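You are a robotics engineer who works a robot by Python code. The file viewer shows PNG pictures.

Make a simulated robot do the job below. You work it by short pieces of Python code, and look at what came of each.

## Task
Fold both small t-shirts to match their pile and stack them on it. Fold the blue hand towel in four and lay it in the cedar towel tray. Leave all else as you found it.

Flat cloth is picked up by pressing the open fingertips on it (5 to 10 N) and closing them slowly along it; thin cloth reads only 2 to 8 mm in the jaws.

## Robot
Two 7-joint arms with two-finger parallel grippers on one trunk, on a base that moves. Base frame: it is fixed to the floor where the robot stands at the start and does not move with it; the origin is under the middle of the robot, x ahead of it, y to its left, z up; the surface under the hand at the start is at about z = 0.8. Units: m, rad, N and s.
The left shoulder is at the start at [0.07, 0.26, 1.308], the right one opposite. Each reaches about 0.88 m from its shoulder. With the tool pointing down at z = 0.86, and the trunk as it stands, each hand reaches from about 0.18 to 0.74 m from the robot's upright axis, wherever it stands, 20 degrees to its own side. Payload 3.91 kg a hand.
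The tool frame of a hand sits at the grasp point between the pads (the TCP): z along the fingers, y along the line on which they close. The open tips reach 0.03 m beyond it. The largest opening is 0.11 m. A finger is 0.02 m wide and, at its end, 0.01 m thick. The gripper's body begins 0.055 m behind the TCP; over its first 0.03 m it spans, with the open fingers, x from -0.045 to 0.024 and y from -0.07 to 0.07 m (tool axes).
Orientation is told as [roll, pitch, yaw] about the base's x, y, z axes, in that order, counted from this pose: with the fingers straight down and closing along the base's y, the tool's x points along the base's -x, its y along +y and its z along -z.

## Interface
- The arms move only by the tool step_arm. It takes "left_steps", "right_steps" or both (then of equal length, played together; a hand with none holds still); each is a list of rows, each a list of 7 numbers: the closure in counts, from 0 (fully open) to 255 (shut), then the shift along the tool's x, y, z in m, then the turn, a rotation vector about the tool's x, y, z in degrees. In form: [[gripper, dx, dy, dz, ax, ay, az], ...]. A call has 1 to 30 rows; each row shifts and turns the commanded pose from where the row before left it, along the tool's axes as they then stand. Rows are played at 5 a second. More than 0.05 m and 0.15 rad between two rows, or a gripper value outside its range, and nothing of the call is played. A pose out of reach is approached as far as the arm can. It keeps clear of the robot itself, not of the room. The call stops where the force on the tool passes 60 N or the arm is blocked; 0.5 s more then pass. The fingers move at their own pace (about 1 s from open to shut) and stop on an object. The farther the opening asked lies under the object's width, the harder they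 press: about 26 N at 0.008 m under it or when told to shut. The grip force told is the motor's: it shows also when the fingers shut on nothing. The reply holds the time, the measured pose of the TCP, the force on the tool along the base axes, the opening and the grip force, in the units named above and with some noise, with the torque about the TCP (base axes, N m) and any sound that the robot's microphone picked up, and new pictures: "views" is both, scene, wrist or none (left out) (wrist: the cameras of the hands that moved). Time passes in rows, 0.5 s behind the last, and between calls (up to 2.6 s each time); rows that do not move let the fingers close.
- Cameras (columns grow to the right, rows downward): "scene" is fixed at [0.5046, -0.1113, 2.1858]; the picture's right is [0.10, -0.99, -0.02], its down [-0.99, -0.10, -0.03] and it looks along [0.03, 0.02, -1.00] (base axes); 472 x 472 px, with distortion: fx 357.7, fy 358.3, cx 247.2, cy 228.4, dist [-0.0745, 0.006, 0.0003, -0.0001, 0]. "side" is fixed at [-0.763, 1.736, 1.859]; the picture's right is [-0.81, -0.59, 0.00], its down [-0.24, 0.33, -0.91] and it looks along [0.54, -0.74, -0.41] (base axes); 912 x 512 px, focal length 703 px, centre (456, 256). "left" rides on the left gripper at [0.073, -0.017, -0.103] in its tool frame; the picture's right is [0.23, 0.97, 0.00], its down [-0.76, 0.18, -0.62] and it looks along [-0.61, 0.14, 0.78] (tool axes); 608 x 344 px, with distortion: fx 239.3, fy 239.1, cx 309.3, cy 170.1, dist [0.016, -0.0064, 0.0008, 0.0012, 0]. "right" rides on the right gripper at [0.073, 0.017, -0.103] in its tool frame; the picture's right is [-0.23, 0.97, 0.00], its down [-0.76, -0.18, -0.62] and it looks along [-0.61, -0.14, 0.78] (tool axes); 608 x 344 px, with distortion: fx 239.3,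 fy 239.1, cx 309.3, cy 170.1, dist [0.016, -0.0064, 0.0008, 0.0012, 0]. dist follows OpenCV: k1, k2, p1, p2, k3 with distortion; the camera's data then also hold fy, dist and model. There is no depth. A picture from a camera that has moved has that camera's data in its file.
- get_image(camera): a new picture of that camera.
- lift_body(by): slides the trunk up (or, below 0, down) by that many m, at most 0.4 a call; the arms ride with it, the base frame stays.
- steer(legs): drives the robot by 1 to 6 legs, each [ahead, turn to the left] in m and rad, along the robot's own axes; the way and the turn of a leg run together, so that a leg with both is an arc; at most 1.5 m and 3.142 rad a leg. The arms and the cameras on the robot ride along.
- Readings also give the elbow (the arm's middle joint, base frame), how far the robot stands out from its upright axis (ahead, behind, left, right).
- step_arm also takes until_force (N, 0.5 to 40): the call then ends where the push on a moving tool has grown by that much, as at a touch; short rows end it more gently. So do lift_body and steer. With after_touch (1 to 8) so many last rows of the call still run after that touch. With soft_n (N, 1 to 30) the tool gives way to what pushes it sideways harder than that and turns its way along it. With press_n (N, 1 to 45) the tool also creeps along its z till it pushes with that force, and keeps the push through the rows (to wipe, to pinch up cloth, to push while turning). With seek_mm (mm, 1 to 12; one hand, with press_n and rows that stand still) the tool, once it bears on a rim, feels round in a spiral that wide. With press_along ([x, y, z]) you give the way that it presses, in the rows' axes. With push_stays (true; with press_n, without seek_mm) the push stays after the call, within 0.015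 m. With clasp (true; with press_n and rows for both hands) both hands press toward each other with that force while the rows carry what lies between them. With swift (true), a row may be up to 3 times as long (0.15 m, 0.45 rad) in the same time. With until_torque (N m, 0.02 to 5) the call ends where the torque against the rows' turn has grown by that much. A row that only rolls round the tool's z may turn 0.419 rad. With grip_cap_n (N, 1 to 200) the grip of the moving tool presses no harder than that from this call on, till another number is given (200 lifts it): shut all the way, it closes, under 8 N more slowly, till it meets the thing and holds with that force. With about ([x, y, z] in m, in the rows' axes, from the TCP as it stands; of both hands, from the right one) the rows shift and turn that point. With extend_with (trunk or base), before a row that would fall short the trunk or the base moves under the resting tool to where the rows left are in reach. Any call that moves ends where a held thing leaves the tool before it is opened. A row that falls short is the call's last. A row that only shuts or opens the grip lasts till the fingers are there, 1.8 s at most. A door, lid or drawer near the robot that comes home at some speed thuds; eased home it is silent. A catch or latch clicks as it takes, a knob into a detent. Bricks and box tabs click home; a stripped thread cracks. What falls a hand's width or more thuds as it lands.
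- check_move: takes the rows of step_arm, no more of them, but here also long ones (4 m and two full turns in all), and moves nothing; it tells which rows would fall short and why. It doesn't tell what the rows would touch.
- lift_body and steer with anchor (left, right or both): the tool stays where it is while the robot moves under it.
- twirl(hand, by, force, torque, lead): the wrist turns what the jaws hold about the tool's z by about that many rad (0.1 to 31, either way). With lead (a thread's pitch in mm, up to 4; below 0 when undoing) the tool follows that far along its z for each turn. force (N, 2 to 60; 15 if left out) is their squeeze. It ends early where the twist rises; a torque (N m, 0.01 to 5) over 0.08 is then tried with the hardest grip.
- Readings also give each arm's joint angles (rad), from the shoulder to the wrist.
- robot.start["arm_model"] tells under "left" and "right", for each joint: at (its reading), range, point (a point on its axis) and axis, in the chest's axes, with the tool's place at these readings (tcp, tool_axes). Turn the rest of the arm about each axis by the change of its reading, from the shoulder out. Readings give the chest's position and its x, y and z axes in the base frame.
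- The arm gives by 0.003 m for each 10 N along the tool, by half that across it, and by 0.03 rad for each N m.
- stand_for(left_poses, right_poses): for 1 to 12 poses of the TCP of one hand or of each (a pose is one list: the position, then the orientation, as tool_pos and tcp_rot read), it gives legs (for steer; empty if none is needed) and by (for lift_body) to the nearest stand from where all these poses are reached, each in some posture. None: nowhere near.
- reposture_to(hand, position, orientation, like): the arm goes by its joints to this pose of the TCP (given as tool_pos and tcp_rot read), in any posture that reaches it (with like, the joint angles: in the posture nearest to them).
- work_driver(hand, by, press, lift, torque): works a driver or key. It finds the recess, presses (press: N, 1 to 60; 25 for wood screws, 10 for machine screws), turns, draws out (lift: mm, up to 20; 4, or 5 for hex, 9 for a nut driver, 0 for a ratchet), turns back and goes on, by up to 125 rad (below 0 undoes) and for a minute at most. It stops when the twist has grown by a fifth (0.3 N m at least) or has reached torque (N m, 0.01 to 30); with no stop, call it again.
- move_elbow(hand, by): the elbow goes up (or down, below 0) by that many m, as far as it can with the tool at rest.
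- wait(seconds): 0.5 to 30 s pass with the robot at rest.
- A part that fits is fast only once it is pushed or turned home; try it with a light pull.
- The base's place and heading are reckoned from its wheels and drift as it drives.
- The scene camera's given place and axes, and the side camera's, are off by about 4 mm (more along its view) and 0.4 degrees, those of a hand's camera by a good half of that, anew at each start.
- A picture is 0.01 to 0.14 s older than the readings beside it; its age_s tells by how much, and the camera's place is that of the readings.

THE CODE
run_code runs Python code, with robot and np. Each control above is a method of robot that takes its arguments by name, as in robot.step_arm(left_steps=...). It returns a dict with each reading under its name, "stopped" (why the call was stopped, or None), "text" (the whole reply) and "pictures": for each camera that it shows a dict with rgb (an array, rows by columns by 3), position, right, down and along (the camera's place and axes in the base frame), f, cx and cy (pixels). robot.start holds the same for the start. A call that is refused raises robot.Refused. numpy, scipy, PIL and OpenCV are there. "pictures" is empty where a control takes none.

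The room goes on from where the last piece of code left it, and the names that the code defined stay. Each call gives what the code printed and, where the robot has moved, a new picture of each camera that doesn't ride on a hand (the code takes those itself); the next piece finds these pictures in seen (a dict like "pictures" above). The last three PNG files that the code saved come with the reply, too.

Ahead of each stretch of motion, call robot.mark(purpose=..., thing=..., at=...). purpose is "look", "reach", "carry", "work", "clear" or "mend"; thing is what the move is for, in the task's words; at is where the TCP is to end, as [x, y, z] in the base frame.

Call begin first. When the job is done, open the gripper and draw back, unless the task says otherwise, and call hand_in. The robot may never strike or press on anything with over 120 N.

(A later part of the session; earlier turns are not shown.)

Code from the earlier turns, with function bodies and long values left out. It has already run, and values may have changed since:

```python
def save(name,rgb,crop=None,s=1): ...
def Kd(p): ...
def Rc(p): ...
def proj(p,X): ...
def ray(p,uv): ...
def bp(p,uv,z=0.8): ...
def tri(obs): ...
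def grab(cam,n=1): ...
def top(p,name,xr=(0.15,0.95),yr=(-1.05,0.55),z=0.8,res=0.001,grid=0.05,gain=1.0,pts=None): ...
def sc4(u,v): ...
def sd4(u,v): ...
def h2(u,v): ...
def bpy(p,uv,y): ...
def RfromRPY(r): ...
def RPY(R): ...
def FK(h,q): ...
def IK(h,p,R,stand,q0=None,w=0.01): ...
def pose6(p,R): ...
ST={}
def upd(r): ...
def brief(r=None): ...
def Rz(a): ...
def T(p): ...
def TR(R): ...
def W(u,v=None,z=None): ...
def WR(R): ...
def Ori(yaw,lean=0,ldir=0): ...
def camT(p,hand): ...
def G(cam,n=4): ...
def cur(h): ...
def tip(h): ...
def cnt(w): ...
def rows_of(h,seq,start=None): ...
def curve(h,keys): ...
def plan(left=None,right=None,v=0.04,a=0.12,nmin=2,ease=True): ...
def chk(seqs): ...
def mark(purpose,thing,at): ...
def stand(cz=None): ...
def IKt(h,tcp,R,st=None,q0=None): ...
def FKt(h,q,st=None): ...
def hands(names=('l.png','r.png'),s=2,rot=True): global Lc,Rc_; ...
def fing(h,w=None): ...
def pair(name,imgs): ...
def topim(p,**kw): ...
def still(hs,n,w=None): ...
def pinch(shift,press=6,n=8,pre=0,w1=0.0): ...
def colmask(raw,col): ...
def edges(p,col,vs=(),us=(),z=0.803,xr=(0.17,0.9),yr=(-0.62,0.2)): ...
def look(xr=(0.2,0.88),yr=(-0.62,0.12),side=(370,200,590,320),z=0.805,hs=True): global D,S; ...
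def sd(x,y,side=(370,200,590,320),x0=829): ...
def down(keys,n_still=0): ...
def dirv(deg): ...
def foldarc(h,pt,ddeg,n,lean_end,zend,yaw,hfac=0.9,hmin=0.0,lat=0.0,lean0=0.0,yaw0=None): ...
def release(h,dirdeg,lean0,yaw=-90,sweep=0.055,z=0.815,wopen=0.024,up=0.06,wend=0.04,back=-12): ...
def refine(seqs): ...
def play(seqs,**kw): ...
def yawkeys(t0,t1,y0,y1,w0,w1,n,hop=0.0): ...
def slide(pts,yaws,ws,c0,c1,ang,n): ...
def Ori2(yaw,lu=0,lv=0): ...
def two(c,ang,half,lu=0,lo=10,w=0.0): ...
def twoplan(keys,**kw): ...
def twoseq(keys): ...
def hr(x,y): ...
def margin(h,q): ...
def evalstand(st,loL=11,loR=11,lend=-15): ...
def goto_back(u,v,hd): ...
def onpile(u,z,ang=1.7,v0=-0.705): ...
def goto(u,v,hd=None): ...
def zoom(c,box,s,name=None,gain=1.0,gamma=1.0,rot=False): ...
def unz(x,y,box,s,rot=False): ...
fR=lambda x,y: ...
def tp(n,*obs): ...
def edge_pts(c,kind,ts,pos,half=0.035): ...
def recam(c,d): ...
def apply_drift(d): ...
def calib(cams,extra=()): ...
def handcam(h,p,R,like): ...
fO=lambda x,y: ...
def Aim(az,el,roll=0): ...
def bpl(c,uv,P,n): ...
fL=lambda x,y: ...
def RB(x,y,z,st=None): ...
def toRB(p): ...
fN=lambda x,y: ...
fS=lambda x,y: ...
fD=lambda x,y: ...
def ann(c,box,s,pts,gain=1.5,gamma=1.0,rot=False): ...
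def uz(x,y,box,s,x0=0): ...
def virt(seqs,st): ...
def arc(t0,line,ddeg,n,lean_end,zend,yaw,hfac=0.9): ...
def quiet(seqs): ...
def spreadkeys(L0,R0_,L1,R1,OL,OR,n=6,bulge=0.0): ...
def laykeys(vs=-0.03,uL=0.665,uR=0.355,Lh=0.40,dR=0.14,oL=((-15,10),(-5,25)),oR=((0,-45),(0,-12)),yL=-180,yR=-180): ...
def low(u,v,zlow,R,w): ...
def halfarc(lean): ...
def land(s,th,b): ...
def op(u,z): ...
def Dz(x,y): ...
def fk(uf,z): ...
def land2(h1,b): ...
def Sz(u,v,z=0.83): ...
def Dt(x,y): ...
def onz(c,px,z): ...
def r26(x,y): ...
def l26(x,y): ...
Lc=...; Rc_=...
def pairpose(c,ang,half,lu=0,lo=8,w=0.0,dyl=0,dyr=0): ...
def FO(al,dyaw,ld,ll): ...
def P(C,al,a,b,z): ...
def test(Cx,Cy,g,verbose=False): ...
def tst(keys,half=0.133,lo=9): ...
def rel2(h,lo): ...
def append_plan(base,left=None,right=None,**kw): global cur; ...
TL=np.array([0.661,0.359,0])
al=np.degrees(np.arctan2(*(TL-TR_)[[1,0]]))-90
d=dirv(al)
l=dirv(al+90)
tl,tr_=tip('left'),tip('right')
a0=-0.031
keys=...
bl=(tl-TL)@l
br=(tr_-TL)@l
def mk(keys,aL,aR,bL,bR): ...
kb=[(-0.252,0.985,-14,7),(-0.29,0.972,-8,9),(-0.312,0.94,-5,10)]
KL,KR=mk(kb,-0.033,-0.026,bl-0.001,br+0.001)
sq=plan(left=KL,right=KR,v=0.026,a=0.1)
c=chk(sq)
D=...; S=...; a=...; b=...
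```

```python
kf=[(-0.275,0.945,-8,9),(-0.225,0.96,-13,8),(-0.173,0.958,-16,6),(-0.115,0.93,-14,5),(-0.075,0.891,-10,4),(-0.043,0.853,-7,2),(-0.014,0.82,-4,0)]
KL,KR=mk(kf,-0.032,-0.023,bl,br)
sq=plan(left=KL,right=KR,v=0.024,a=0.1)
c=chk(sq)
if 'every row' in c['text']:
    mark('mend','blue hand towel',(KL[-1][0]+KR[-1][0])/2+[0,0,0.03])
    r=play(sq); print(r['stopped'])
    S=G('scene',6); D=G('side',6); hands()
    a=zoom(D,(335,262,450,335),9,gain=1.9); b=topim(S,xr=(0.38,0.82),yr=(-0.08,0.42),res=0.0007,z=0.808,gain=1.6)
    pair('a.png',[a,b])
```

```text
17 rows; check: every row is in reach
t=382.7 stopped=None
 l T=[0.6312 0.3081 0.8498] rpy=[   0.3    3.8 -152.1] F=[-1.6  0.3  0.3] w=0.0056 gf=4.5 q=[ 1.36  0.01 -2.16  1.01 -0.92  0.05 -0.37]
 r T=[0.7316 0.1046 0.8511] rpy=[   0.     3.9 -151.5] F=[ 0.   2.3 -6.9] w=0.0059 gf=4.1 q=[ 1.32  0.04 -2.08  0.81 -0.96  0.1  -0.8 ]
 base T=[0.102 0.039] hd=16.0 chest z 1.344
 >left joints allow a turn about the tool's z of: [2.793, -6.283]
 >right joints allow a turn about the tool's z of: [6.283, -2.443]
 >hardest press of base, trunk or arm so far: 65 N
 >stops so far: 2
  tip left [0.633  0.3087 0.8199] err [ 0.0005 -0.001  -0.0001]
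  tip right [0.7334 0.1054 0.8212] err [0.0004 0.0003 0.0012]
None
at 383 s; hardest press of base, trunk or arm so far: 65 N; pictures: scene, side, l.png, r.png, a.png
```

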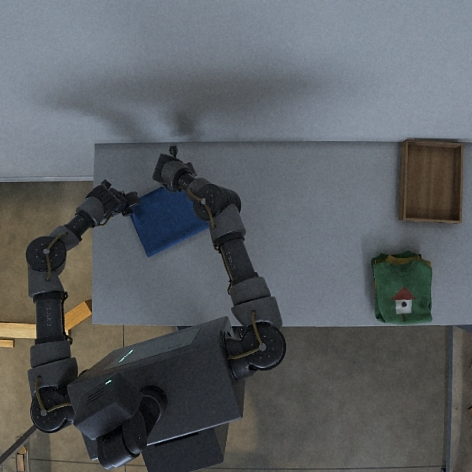

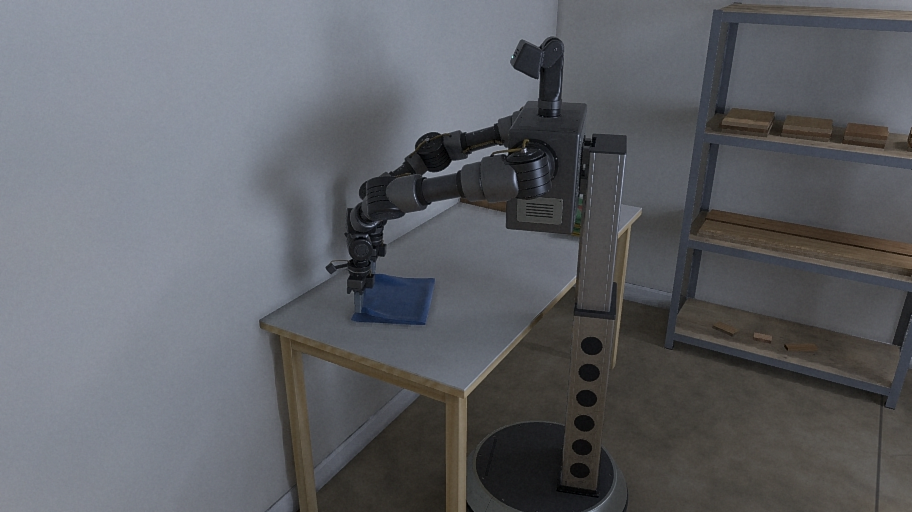

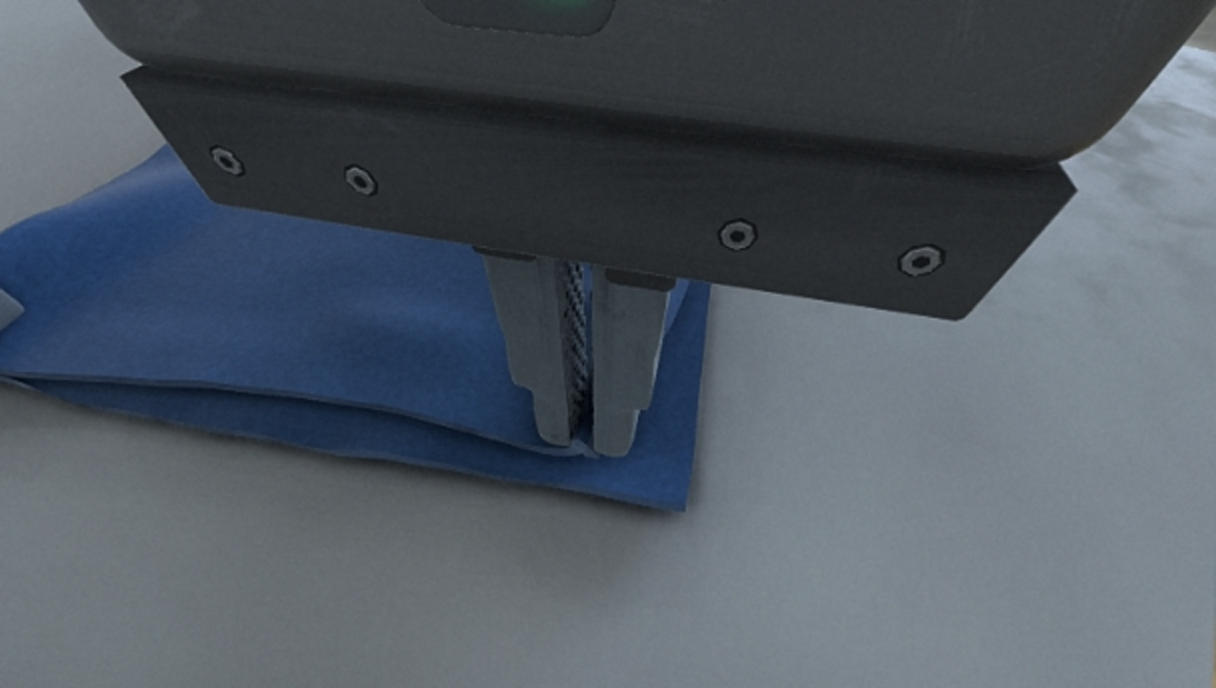

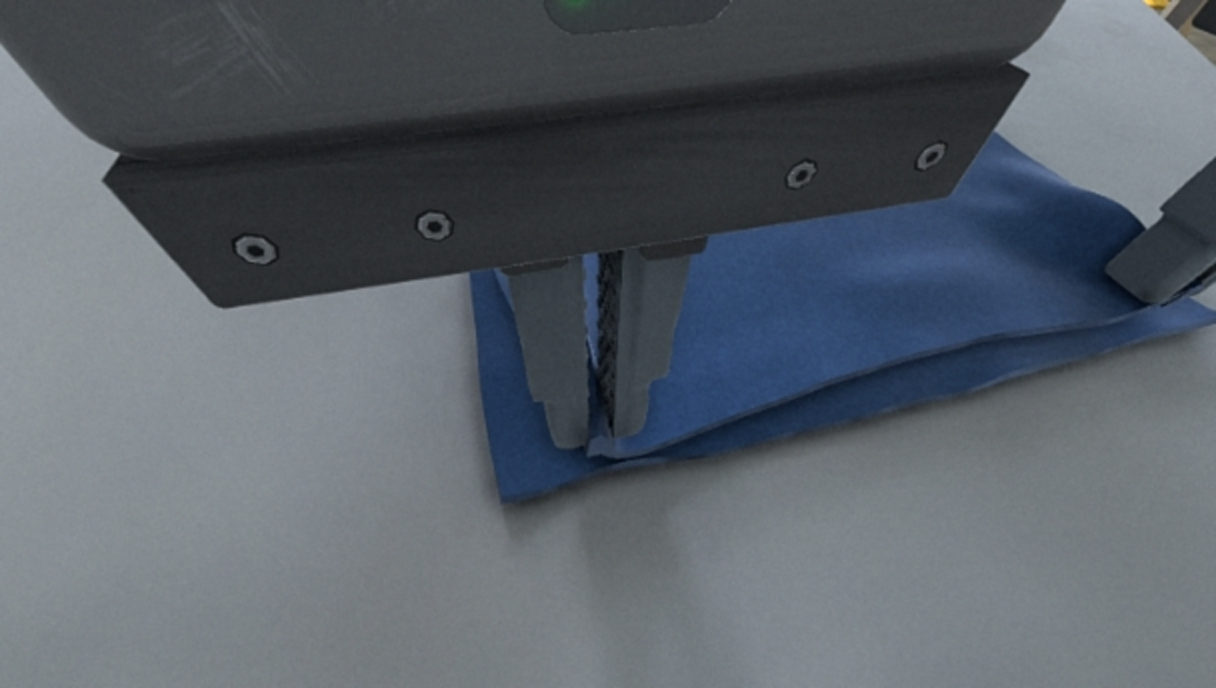

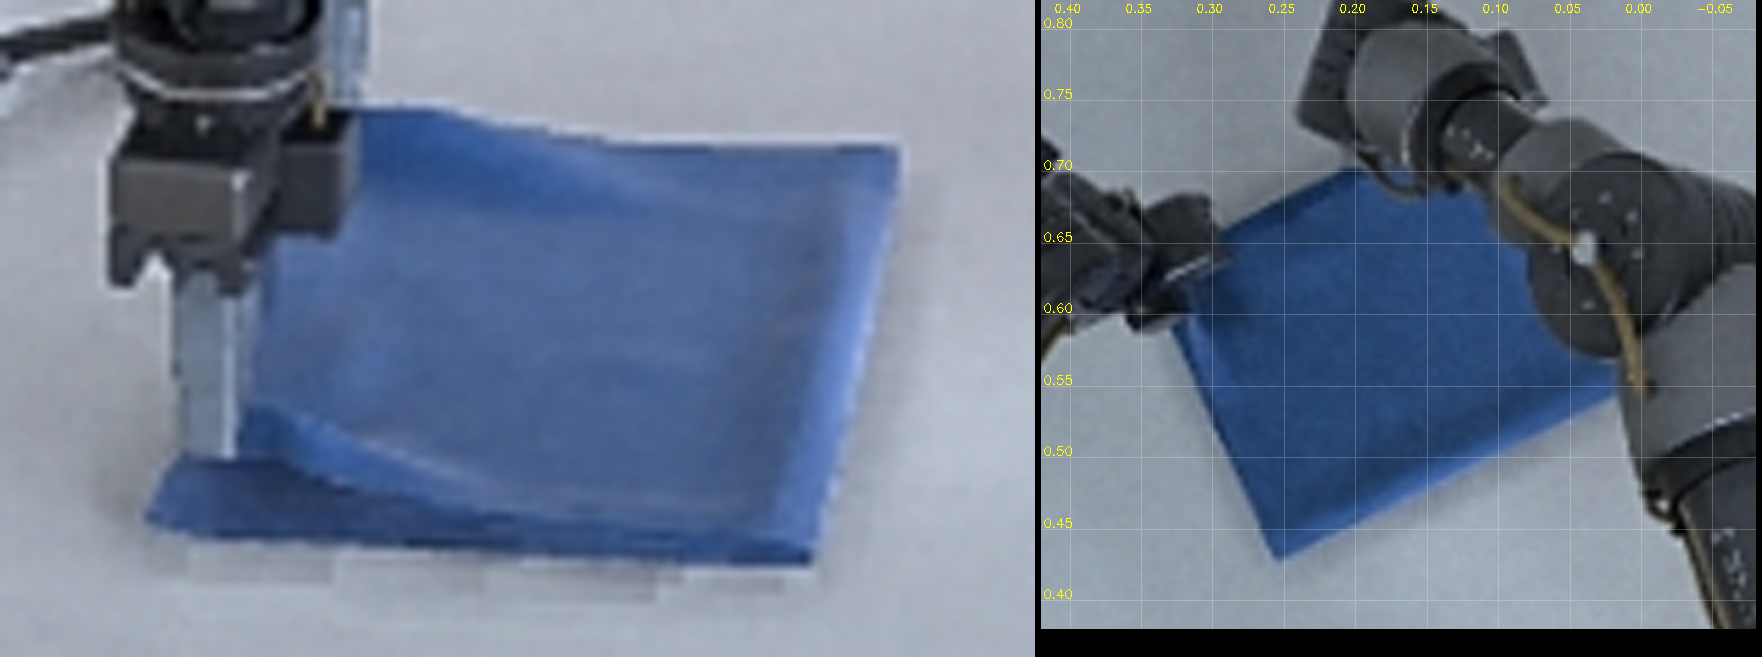

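```python
def rel3(h,sg,yaw_al,lu=-4,z=0.8125,lo=0,side=None,w0=0.006,sweep=0.035):
    t0=tip(h); o=(dirv(yaw_al+90) if side is None else side)*sg; out=[]
    for s,dz,w in((0,0.004,0.0),(0,0.003,0.016),(0.001,0.002,0.026),(0.006,0.001,0.03),(0.5*sweep,0,0.03),(0.85*sweep,0,0.03),(sweep+0.004,0.004,0.03),(sweep+0.006,0.02,0.033)):
        p=t0+o*(s+max(0,w-w0)/2); p[2]=z+dz
        out.append((p,FO(yaw_al,-180,lu,lo*sg),w))
    return out
sL=rel3('left',1,al); sR=rel3('right',-1,al)
Ck=TL+d*(-0.14)+l*(-0.147); al1=25.3
pL=P(Ck,al1,0.055,0.092,0.808); pR=P(Ck,al1,-0.045,-0.095,0.808)
sq=append_plan({'left':sL,'right':sR},left=[(sL[-1][0]+[-0.005,-0.008,0.03],FO(al,-188,-3,2),0.04),(pL+[0,0,0.055],FO(al1,-215,0,0),0.05)],
   right=[(sR[-1][0]+[-0.02,0.0,0.03],FO(al,-188,-3,-2),0.04),(pR+[0,0,0.055],FO(al1,-215,0,0),0.05)],v=0.035,a=0.13)
c=chk(sq)
if 'every row' in c['text']:
    mark('clear','blue hand towel',Ck+[0,0,0.893])
    r=play(sq); print(r['stopped'])
    S=G('scene',8); D=G('side',8); hands()
    a=zoom(D,(335,262,450,335),9,gain=1.9); b=topim(S,xr=(0.38,0.82),yr=(-0.08,0.42),res=0.0007,z=0.808,gain=1.6)
    pair('a.png',[a,b])
```

```text
15 rows; check: every row is in reach
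t=386.4 stopped=None
 l T=[0.6028 0.2743 0.893 ] rpy=[ -0.2   0.2 174.9] F=[-1.4  0.4  0.5] w=0.0495 gf=0.1 q=[ 1.48  0.01 -2.2   1.25 -0.94  0.1  -0.74]
 r T=[0.5926 0.0634 0.8925] rpy=[  0.    0.2 174.4] F=[ 0.9  2.4 -6.7] w=0.0491 gf=0.0 q=[ 1.32  0.29 -1.85  1.61 -1.23 -0.26  0.22]
 base T=[0.102 0.039] hd=16.0 chest z 1.343
 >left joints allow a turn about the tool's z of: [2.443, -4.014]
 >right joints allow a turn about the tool's z of: [2.793, -3.491]
 >hardest press of base, trunk or arm so far: 65 N
 >stops so far: 2
  tip left [0.6029 0.2744 0.863 ] err [-0.0001 -0.0002  0.    ]
  tip right [0.5927 0.0634 0.8625] err [ 0.0002  0.0006 -0.0005]
None
at 386 s; hardest press of base, trunk or arm so far: 65 N; pictures: scene, side, l.png, r.png, a.png
```

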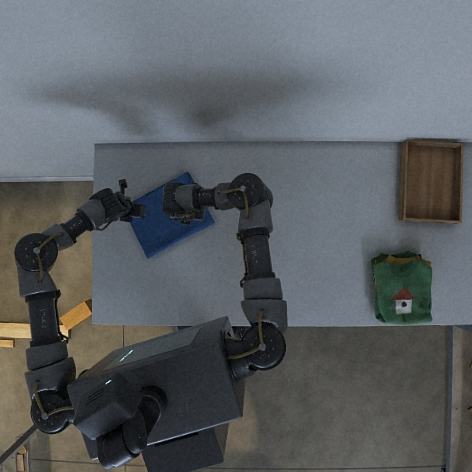

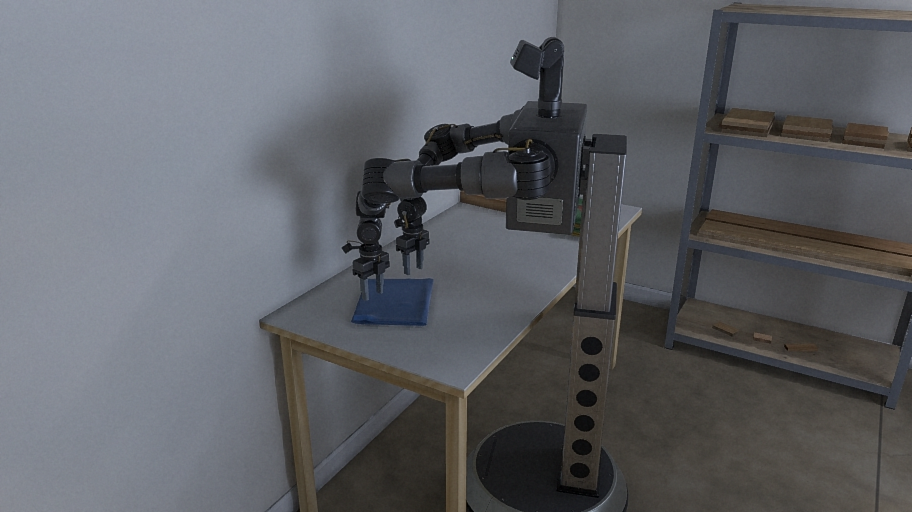

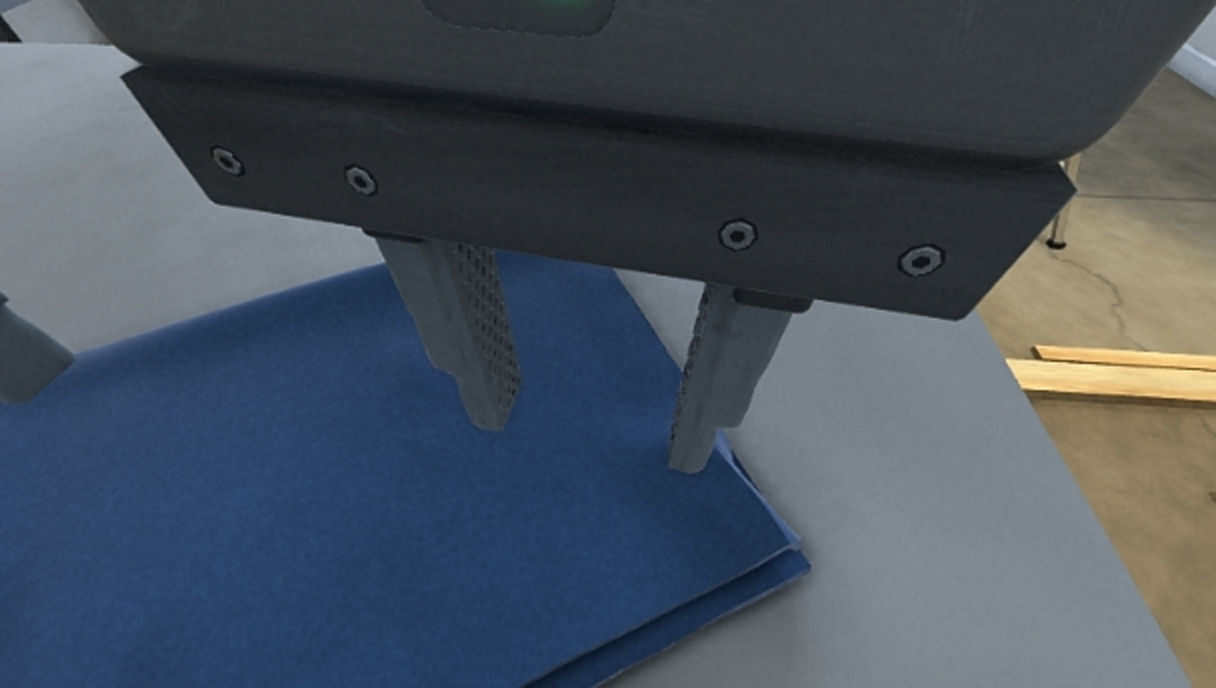

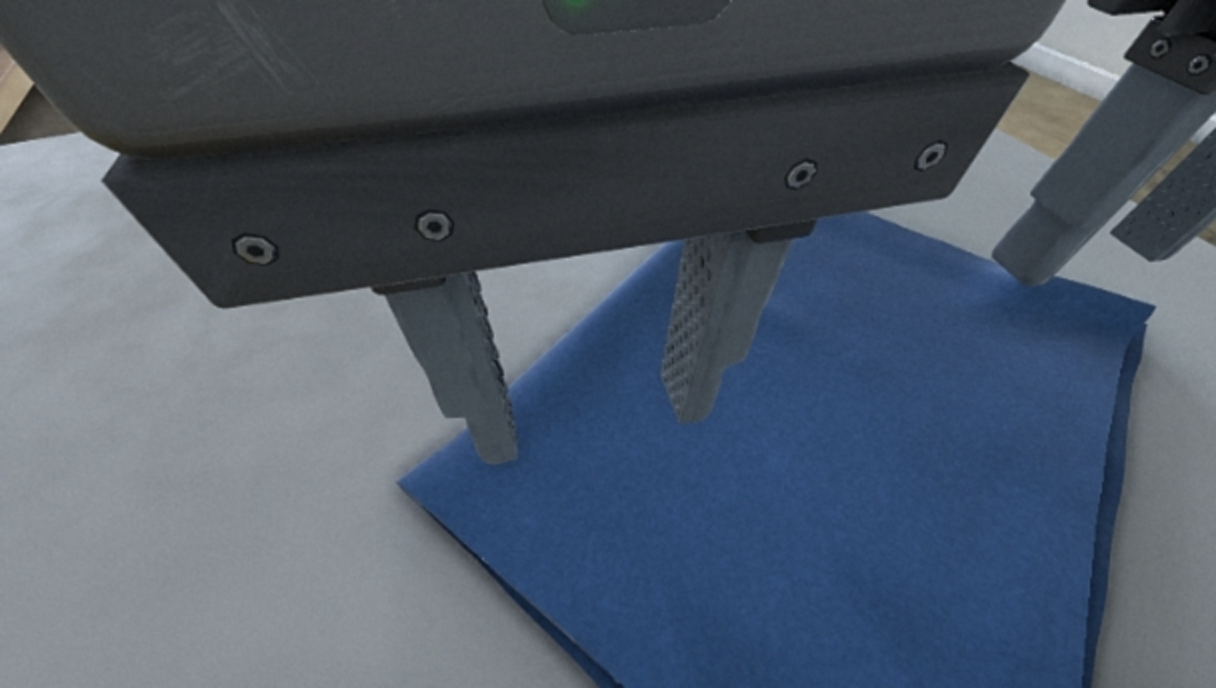

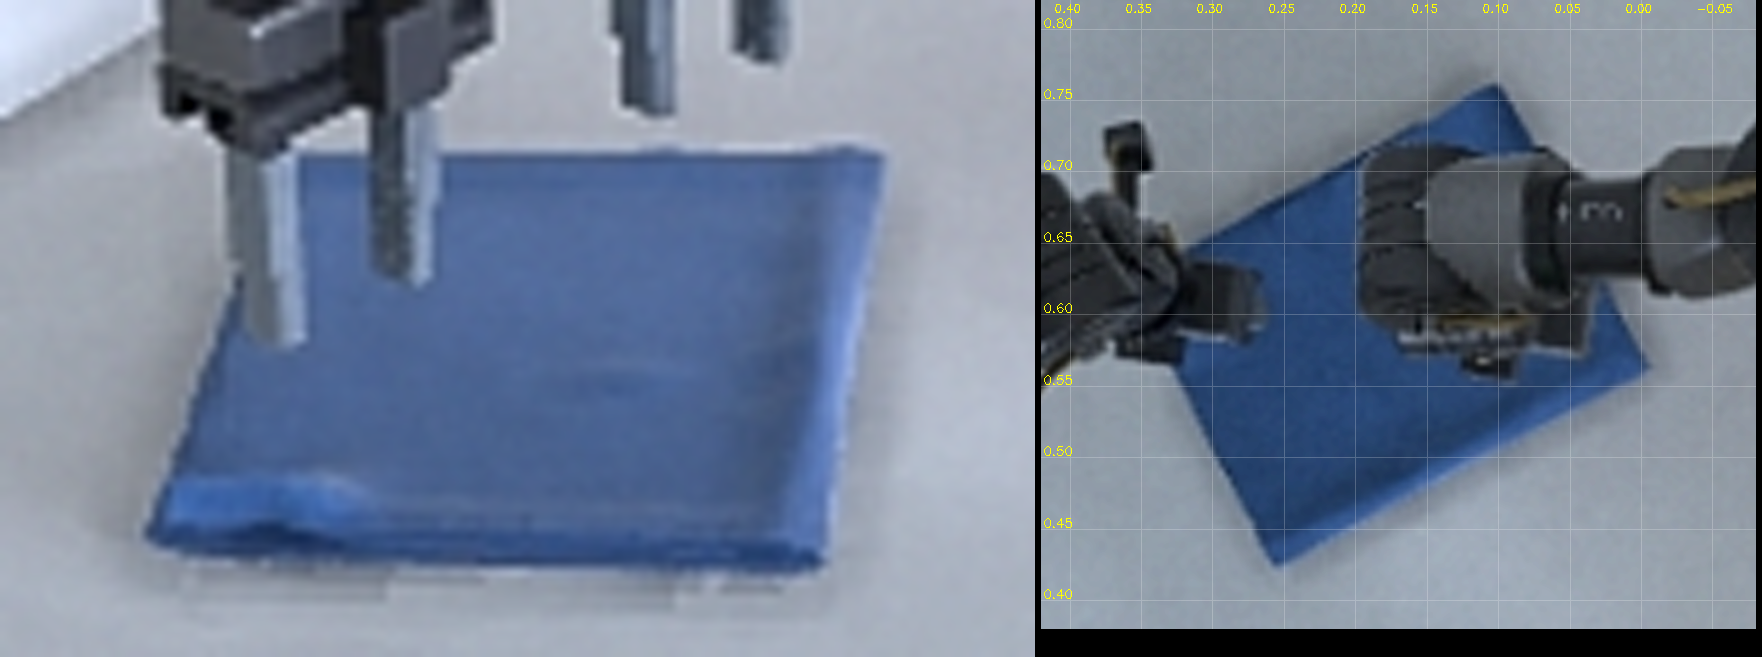

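```python
Ck=np.array([0.594,0.171,0]); C1=RB(0.485,-0.02,0)
tl,tr_=tip('left'),tip('right'); y0=al1-215
dn={'left':np.r_[tl[:2],0.812],'right':np.r_[tr_[:2],0.812]}
sq=plan(left=[(dn['left'],Ori(y0),0.05)],right=[(dn['right'],Ori(y0),0.05)],v=0.022)
sl=slide(dn,{'left':y0,'right':y0},{'left':0.05,'right':0.05},Ck[:2],C1[:2],76,16)
c=chk({h:sq[h]+sl[h] for h in sq})
print([toRB(sl[h][-1][0]).round(3) for h in sl])
if 'every row' in c['text']:
    mark('work','blue hand towel',C1+[0,0,0.84])
    r=play(sq)
    if not r['stopped']:
        dn={h:tip(h) for h in dn}
        sl=slide(dn,{'left':y0,'right':y0},{'left':0.05,'right':0.05},Ck[:2],C1[:2],76,16)
        kw={h+'_steps':[[cnt(0.05),0,0,0,0,0,0]]*4+rows_of(h,sl[h]) for h in sl}
        r=upd(robot.step_arm(press_n=3,**kw)); brief(r); print(tip('left'),tip('right'))
    S=G('scene',6); D=G('side',6); hands()
    a=zoom(D,(335,252,460,335),8,gain=1.9); b=topim(S,xr=(0.36,0.82),yr=(-0.08,0.42),res=0.0007,z=0.808,gain=1.6)
    pair('a.png',[a,b])
```

```text
20 rows; check: every row is in reach
[array([0.401, 0.041, 0.812]), array([ 0.576, -0.077,  0.812])]
t=387.6 stopped=None
 l T=[0.603  0.2745 0.8419] rpy=[-1.000e-01  0.000e+00  1.749e+02] F=[-1.5  0.1  0.4] w=0.0495 gf=0.1 q=[ 1.36 -0.03 -2.22  1.08 -0.91  0.09 -0.83]
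 r T=[0.5925 0.0637 0.8419] rpy=[0.000e+00 1.000e-01 1.749e+02] F=[ 0.6  2.4 -6.7] w=0.0491 gf=0.1 q=[ 1.23  0.26 -1.89  1.48 -1.13 -0.29  0.1 ]
 base T=[0.102 0.039] hd=16.0 chest z 1.344
 >left joints allow a turn about the tool's z of: [2.443, -6.283]
 >right joints allow a turn about the tool's z of: [2.967, -3.316]
 >hardest press of base, trunk or arm so far: 65 N
 >stops so far: 2
  tip left [0.603  0.2746 0.8119] err [ 0.0001  0.0002 -0.0001]
  tip right [0.5926 0.0637 0.8119] err [-0.0001  0.0003 -0.0001]
t=392.1 stopped=None
 l T=[0.4708 0.1977 0.838 ] rpy=[ 1.000e-01  3.000e-01 -1.094e+02] F=[-0.5  0.5  3. ] w=0.0495 gf=0.1 q=[ 1.16  0.07 -1.87  1.56 -1.23 -0.42  0.76]
 r T=[0.6751 0.1355 0.8365] rpy=[   0.2   -0.2 -109.5] F=[-0.5 -0.2  2.7] w=0.0490 gf=0.1 q=[ 1.34 -0.06 -2.24  0.9  -0.91  0.18 -1.32]
 base T=[0.102 0.039] hd=16.0 chest z 1.344
 >left joints allow a turn about the tool's z of: [4.014, -2.269]
 >right joints allow a turn about the tool's z of: [6.283, -1.92]
 >hardest press of base, trunk or arm so far: 65 N
 >stops so far: 2
[0.47094827 0.19783745 0.80800043] [0.67513469 0.13535017 0.80650037]
at 392 s; hardest press of base, trunk or arm so far: 65 N; pictures: scene, side, l.png, r.png, a.png
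```

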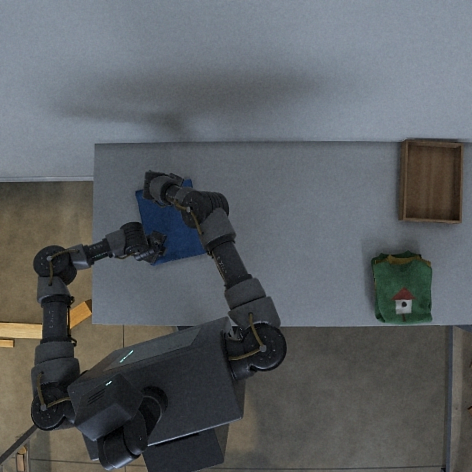

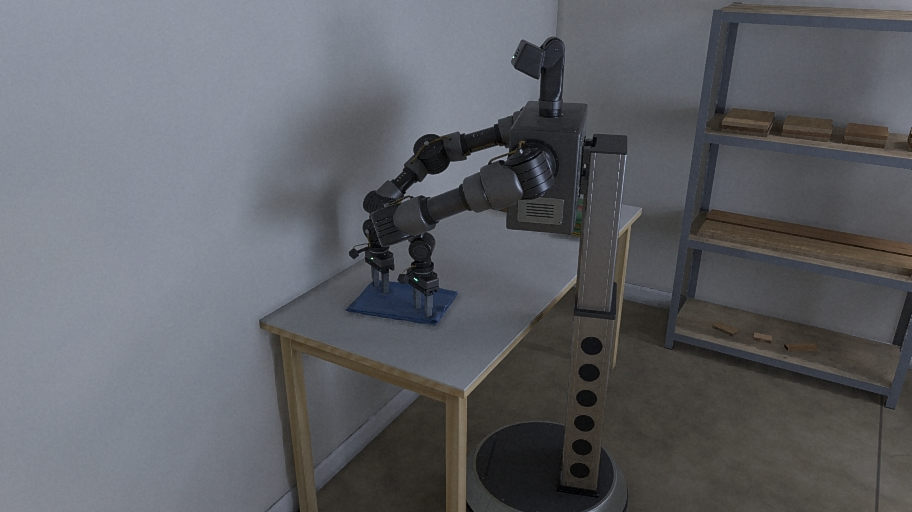

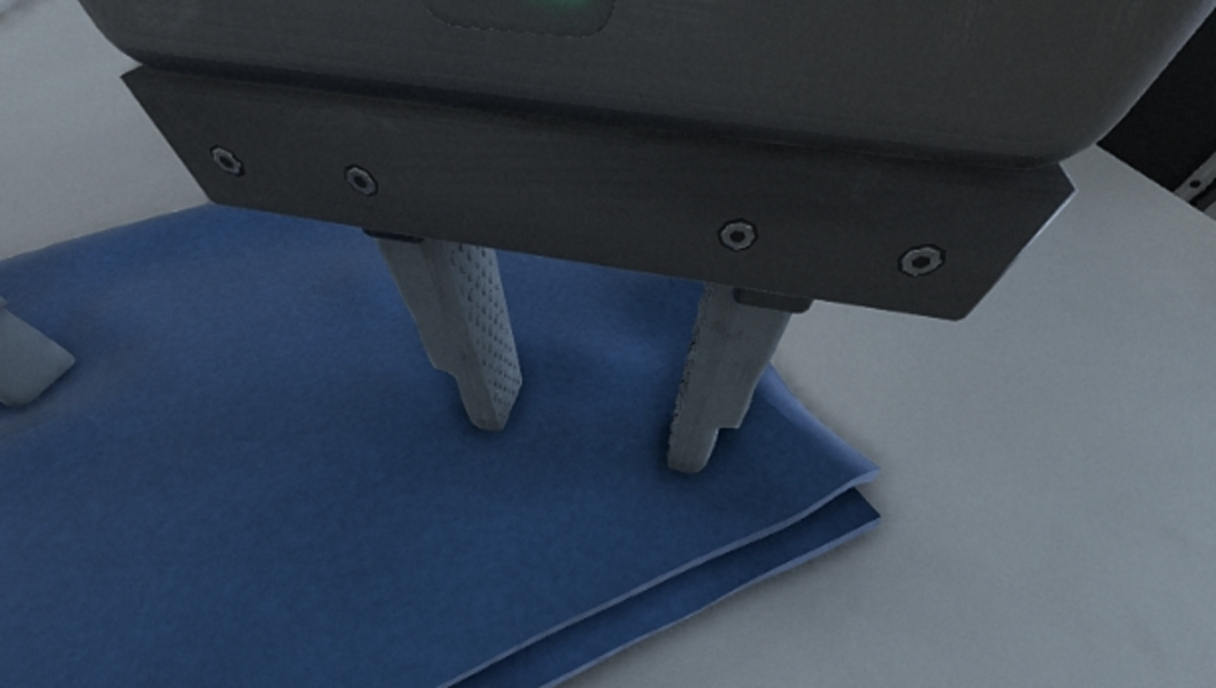

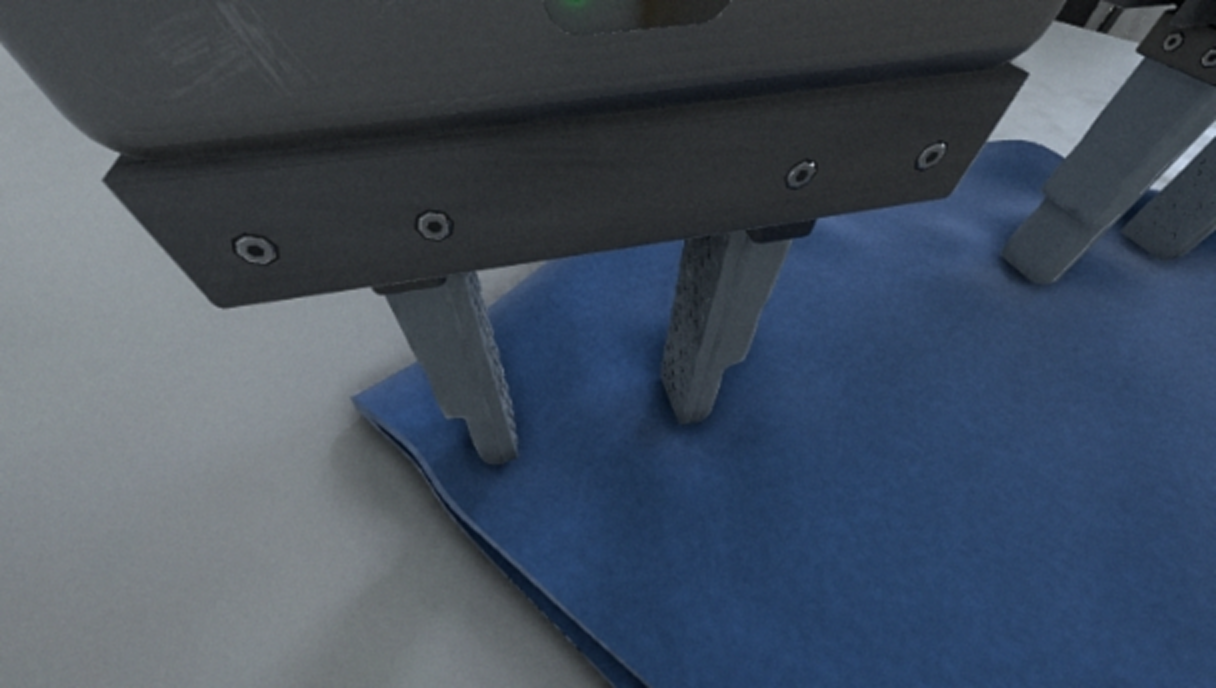

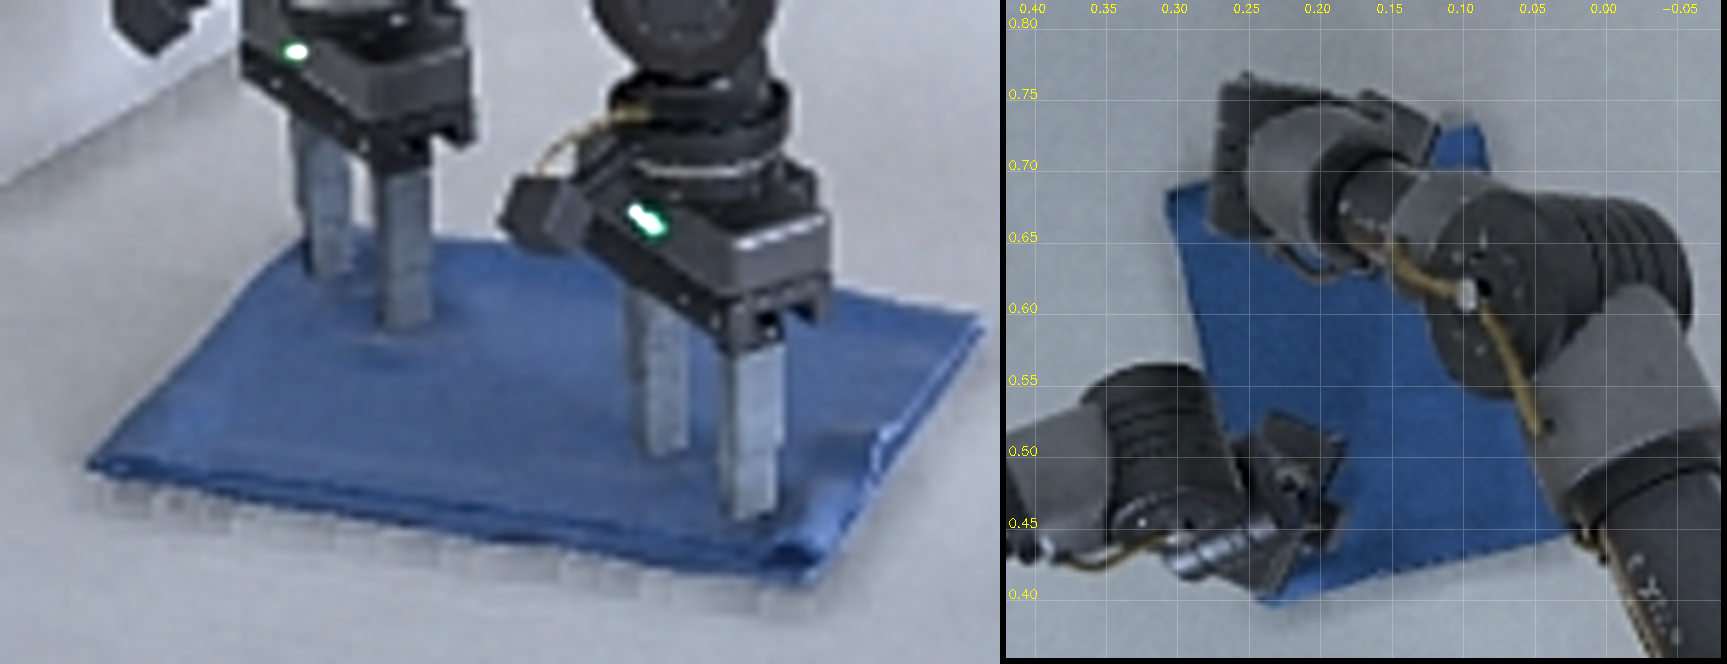

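```python
FL=np.array([0.689,0.306,0]); FR=np.array([0.735,0.087,0]); a2=12.5; d2=dirv(a2); l2=dirv(a2+90)
gL=FL-d2*0.015-l2*0.02; gR=FR-d2*0.015+l2*0.018
tl,tr_=tip('left'),tip('right')
sq=plan(left=[(tl+[0.003,0.003,0.028],Ori(y0+72,0),0.05),((tl+gL)/2*[1,1,0]+[-0.01,0.02,0.87],FO(a2,-150,-2,6),0.046),(gL+[0,0,0.85],FO(a2,-180,-4,8),0.044)],
        right=[(tr_+[0.0,-0.002,0.028],Ori(y0+72,0),0.05),((tr_+gR)/2*[1,1,0]+[0,-0.012,0.86],FO(a2,-150,-2,-6),0.046),(gR+[0,0,0.85],FO(a2,-180,-4,-8),0.044)],v=0.035,a=0.13)
c=chk(sq)
print([round(np.linalg.norm(a[0]-b[0]),3) for a,b in zip(sq['left'],sq['right'])])
if 'every row' in c['text']:
    mark('reach','blue hand towel',(gL+gR)/2+[0,0,0.88])
    r=play(sq); print(r['stopped'])
    S=G('scene',6); D=G('side',6); hands()
    a=zoom(D,(325,232,465,335),7,gain=1.9); b=topim(S,xr=(0.36,0.82),yr=(-0.08,0.42),res=0.0007,z=0.808,gain=1.6)
    pair('a.png',[a,b])
```

```text
10 rows; check: every row is in reach
[np.float64(0.213), np.float64(0.21), np.float64(0.205), np.float64(0.204), np.float64(0.202), np.float64(0.197), np.float64(0.194), np.float64(0.19), np.float64(0.187), np.float64(0.186)]
t=394.7 stopped=None
 l T=[0.678  0.2866 0.8769] rpy=[   7.9    3.5 -162.8] F=[-1.7  0.3  0.3] w=0.0436 gf=0.2 q=[ 1.36 -0.04 -2.09  0.79 -0.9   0.22 -0.69]
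 r T=[0.7158 0.0974 0.8752] rpy=[  -8.3    3.7 -163.3] F=[ 0.6  2.7 -6.6] w=0.0430 gf=0.0 q=[ 1.32  0.22 -1.9   1.09 -0.96 -0.01 -0.6 ]
 base T=[0.102 0.039] hd=16.0 chest z 1.343
 >left joints allow a turn about the tool's z of: [2.618, -6.109]
 >right joints allow a turn about the tool's z of: [6.283, -2.793]
 >hardest press of base, trunk or arm so far: 65 N
 >stops so far: 2
  tip left [0.6806 0.283  0.8472] err [ 0.002  -0.0002 -0.0028]
  tip right [0.7167 0.1021 0.8456] err [ 0.0003  0.0008 -0.0044]
None
at 395 s; hardest press of base, trunk or arm so far: 65 N; pictures: scene, side, l.png, r.png, a.png
```

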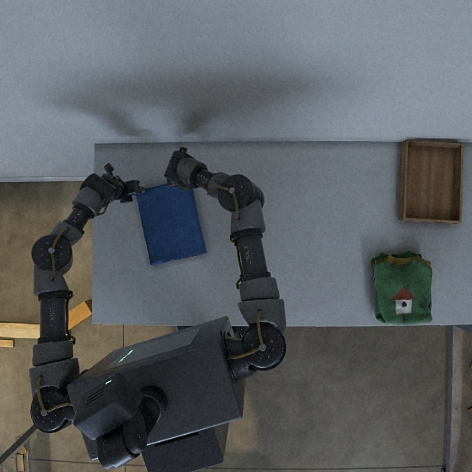

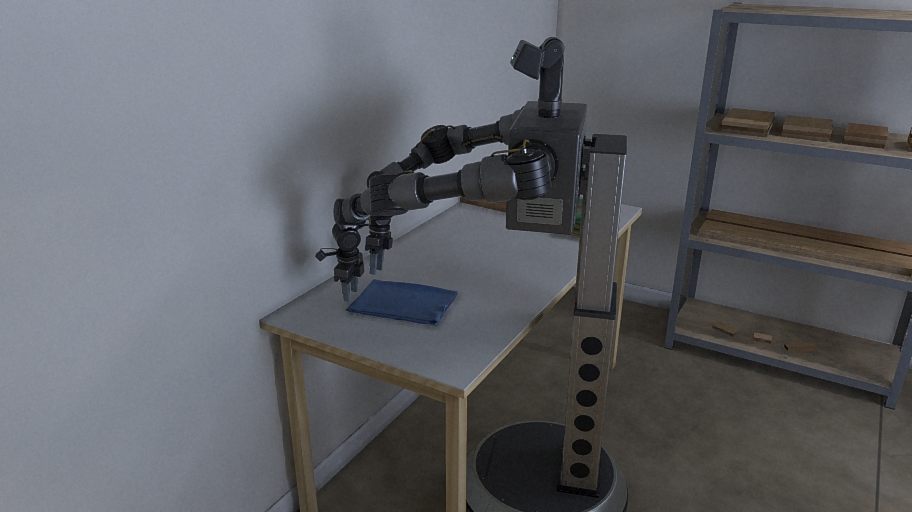

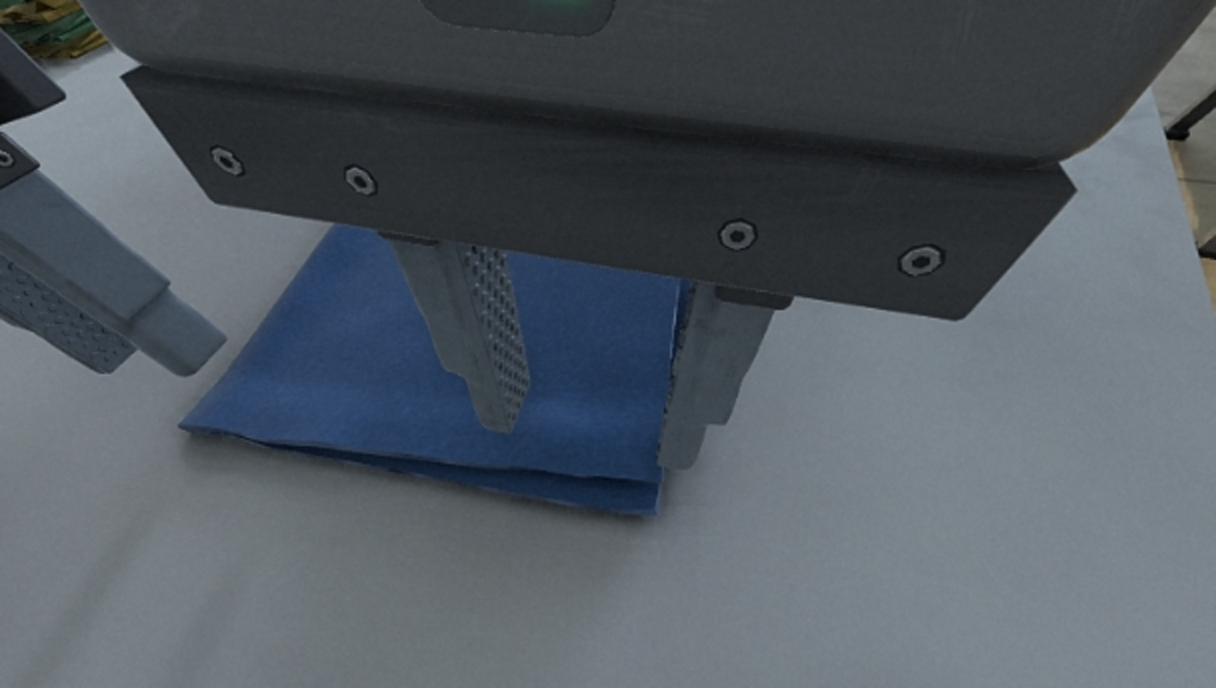

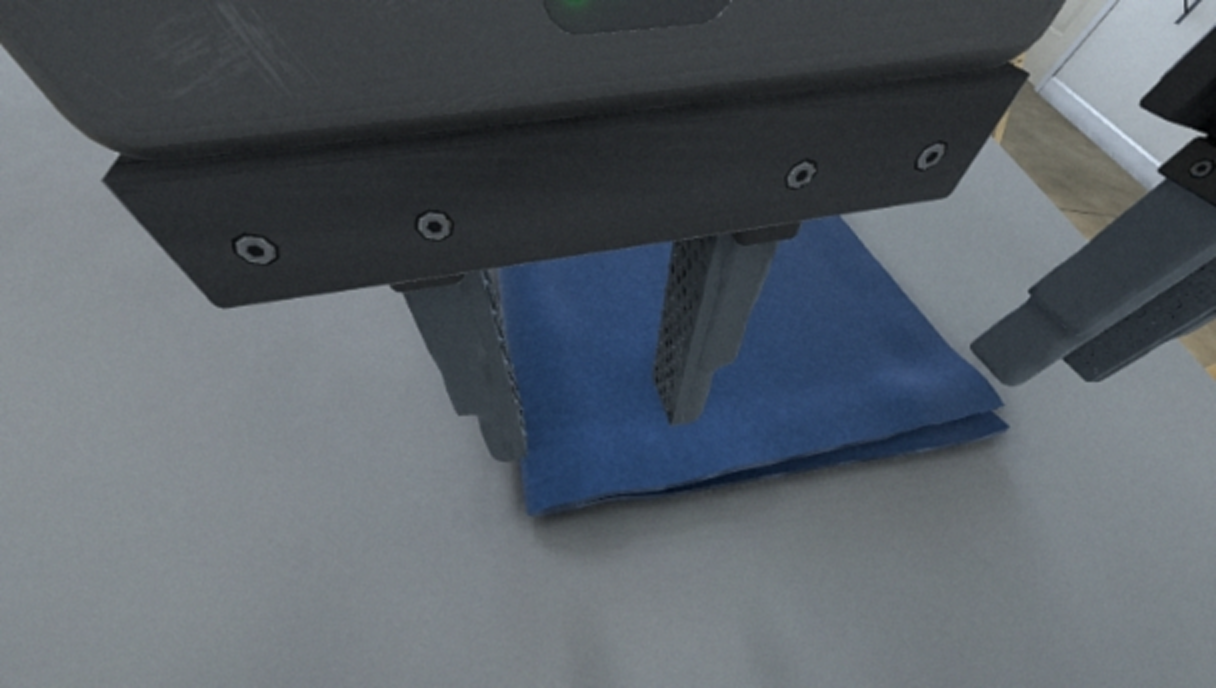

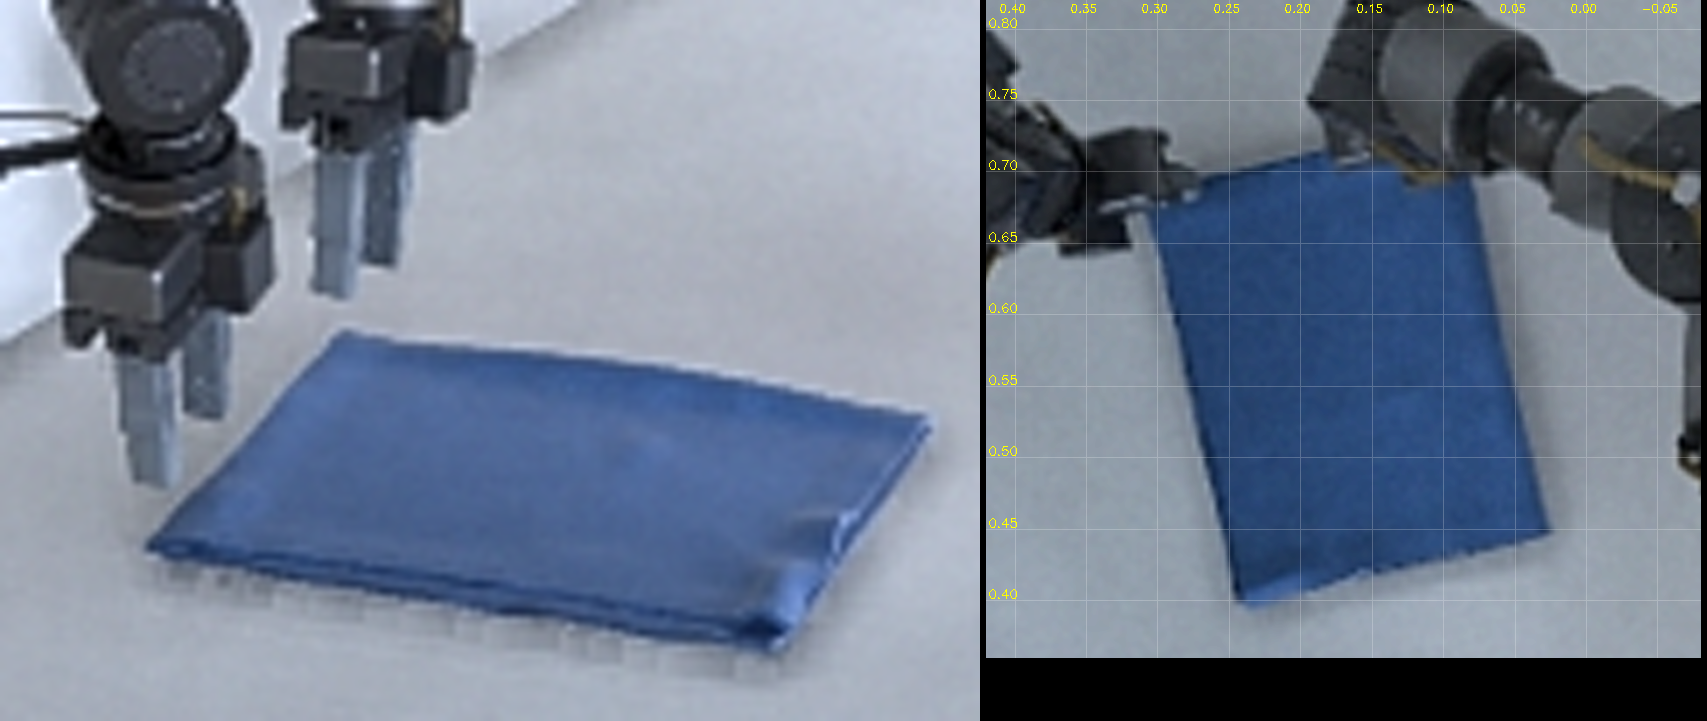

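```python
for n,pl,pr in(('botFL',(658,515),(1008,426)),('topFL',(660,483),(1003,404)),('FR',(180,427),(532,516))):
    A,e=tri([(Lc,np.array(hr(*pl))),(Rc_,np.array(hr(*pr)))]); print(n,A.round(4),e,round((A-FL)@d2,4),round((A-FL)@l2,4))
for n,c,px,z in(('botFL',Lc,(658,515),0.802),('topFL',Lc,(660,483),0.809),('FR',Rc_,(532,516),0.808),('roll',Rc_,(523,440),0.807),('roll2',Rc_,(503,290),0.807),('Ltop',Lc,(672,350),0.808),('Lbot',Lc,(690,285),0.803)):
    p=np.ravel(onz(c,hr(*px),z)); print(n,p.round(4),round((p-FL)@d2,4),round((p-FL)@l2,4))
for n,p in(('NL',(0.398,0.244,0)),('NR',(0.448,0.025,0))): print(n,(np.array(p)-FL)@d2,(np.array(p)-FL)@l2)
print(ST['left_tcp_rot'],[ (k,v) for k,v in ST.items() if 'cap' in k])
```

```text
botFL [0.6852 0.3055 0.8076] [array([-0.4,  3.7]), array([-1.2, -2.6])] -0.0038 0.0003
topFL [0.6761 0.3029 0.8127] [array([-0.4,  3. ]), array([-0.8, -2.2])] -0.0133 -0.0002
FR [0.7348 0.0857 0.8077] [array([-0.4,  1. ]), array([-0.2, -1.4])] -0.0029 -0.225
botFL [0.6862 0.3053 0.802 ] -0.0029 -0.0001
topFL [0.6771 0.3028 0.809 ] -0.0124 -0.0005
FR [0.734  0.0855 0.808 ] -0.0038 -0.225
roll [0.7049 0.08   0.807 ] -0.0334 -0.2241
roll2 [0.6278 0.064  0.807 ] -0.1121 -0.223
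Ltop [0.6184 0.286  0.808 ] -0.0732 -0.0043
Lbot [0.5745 0.2792 0.803 ] -0.1176 -0.0014
NL -0.29752139413606293 0.00245357521455203
NR -0.2961068692325108 -0.2221772310416185
[0.138, 0.061, -2.841] []
at 395 s; hardest press of base, trunk or arm so far: 65 N; pictures: none, as the robot has not moved
```

```python
def Q(a,b,z): return FL+d2*a+l2*b+[0,0,z]
bL,bR=-0.017,-0.203; w0=0.036
aG=-0.002-w0/2+0.001
kL=[(Q(aG,bL,0.838),FO(a2,-108,3,5),w0),(Q(aG,bL,0.8115),FO(a2,-90,5,2),w0)]
kR=[(Q(aG,bR,0.838),FO(a2,-252,3,-5),w0),(Q(aG,bR,0.8115),FO(a2,-270,5,-2),w0)]
sq=plan(left=kL,right=kR,v=0.025,a=0.14)
c=chk(sq)
am=-0.150
arc=[(-0.112,0.812,5),(-0.095,0.838,4),(-0.06,0.875,0),(-0.012,0.897,-8),(0.035,0.892,-18),(0.07,0.872,-27),(0.093,0.848,-33),(0.104,0.829,-35)]
aL=[(Q(am-s,bL,z),FO(a2,-90,lu,5),0) for s,z,lu in arc]; aR=[(Q(am-s,bR,z),FO(a2,-270,lu,-5),0) for s,z,lu in arc]
print(quiet({'left':kL+aL+[(Q(am-0.17,bL,0.825),FO(a2,-90,5,5),0)],'right':kR+aR+[(Q(am-0.17,bR,0.825),FO(a2,-270,5,-5),0)]}))
print(toRB(aL[-1][0]),toRB(aR[-1][0]))
```

```text
13 rows; check: left hand would fall short: row 12, 13 (row 12: joint 3 at its end (1 is at the shoulder); short by 0.008 m and 0.07 rad; another posture of the arm reaches the last pose; with extend_with the robot looks for a place from which the rows are in reach)
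right hand would fall short: row 10 (row 10: joint 3, 5 at its end (1 is at the shoulder); short by 0.012 m and 0.017 rad; another posture of the arm reaches the last pose; with extend_with the robot looks for a place from which the rows are in reach)
[0.38514075 0.08481079 0.829     ] [ 0.3695204  -0.10053214  0.829     ]
at 395 s; hardest press of base, trunk or arm so far: 65 N; pictures: scene, side
```

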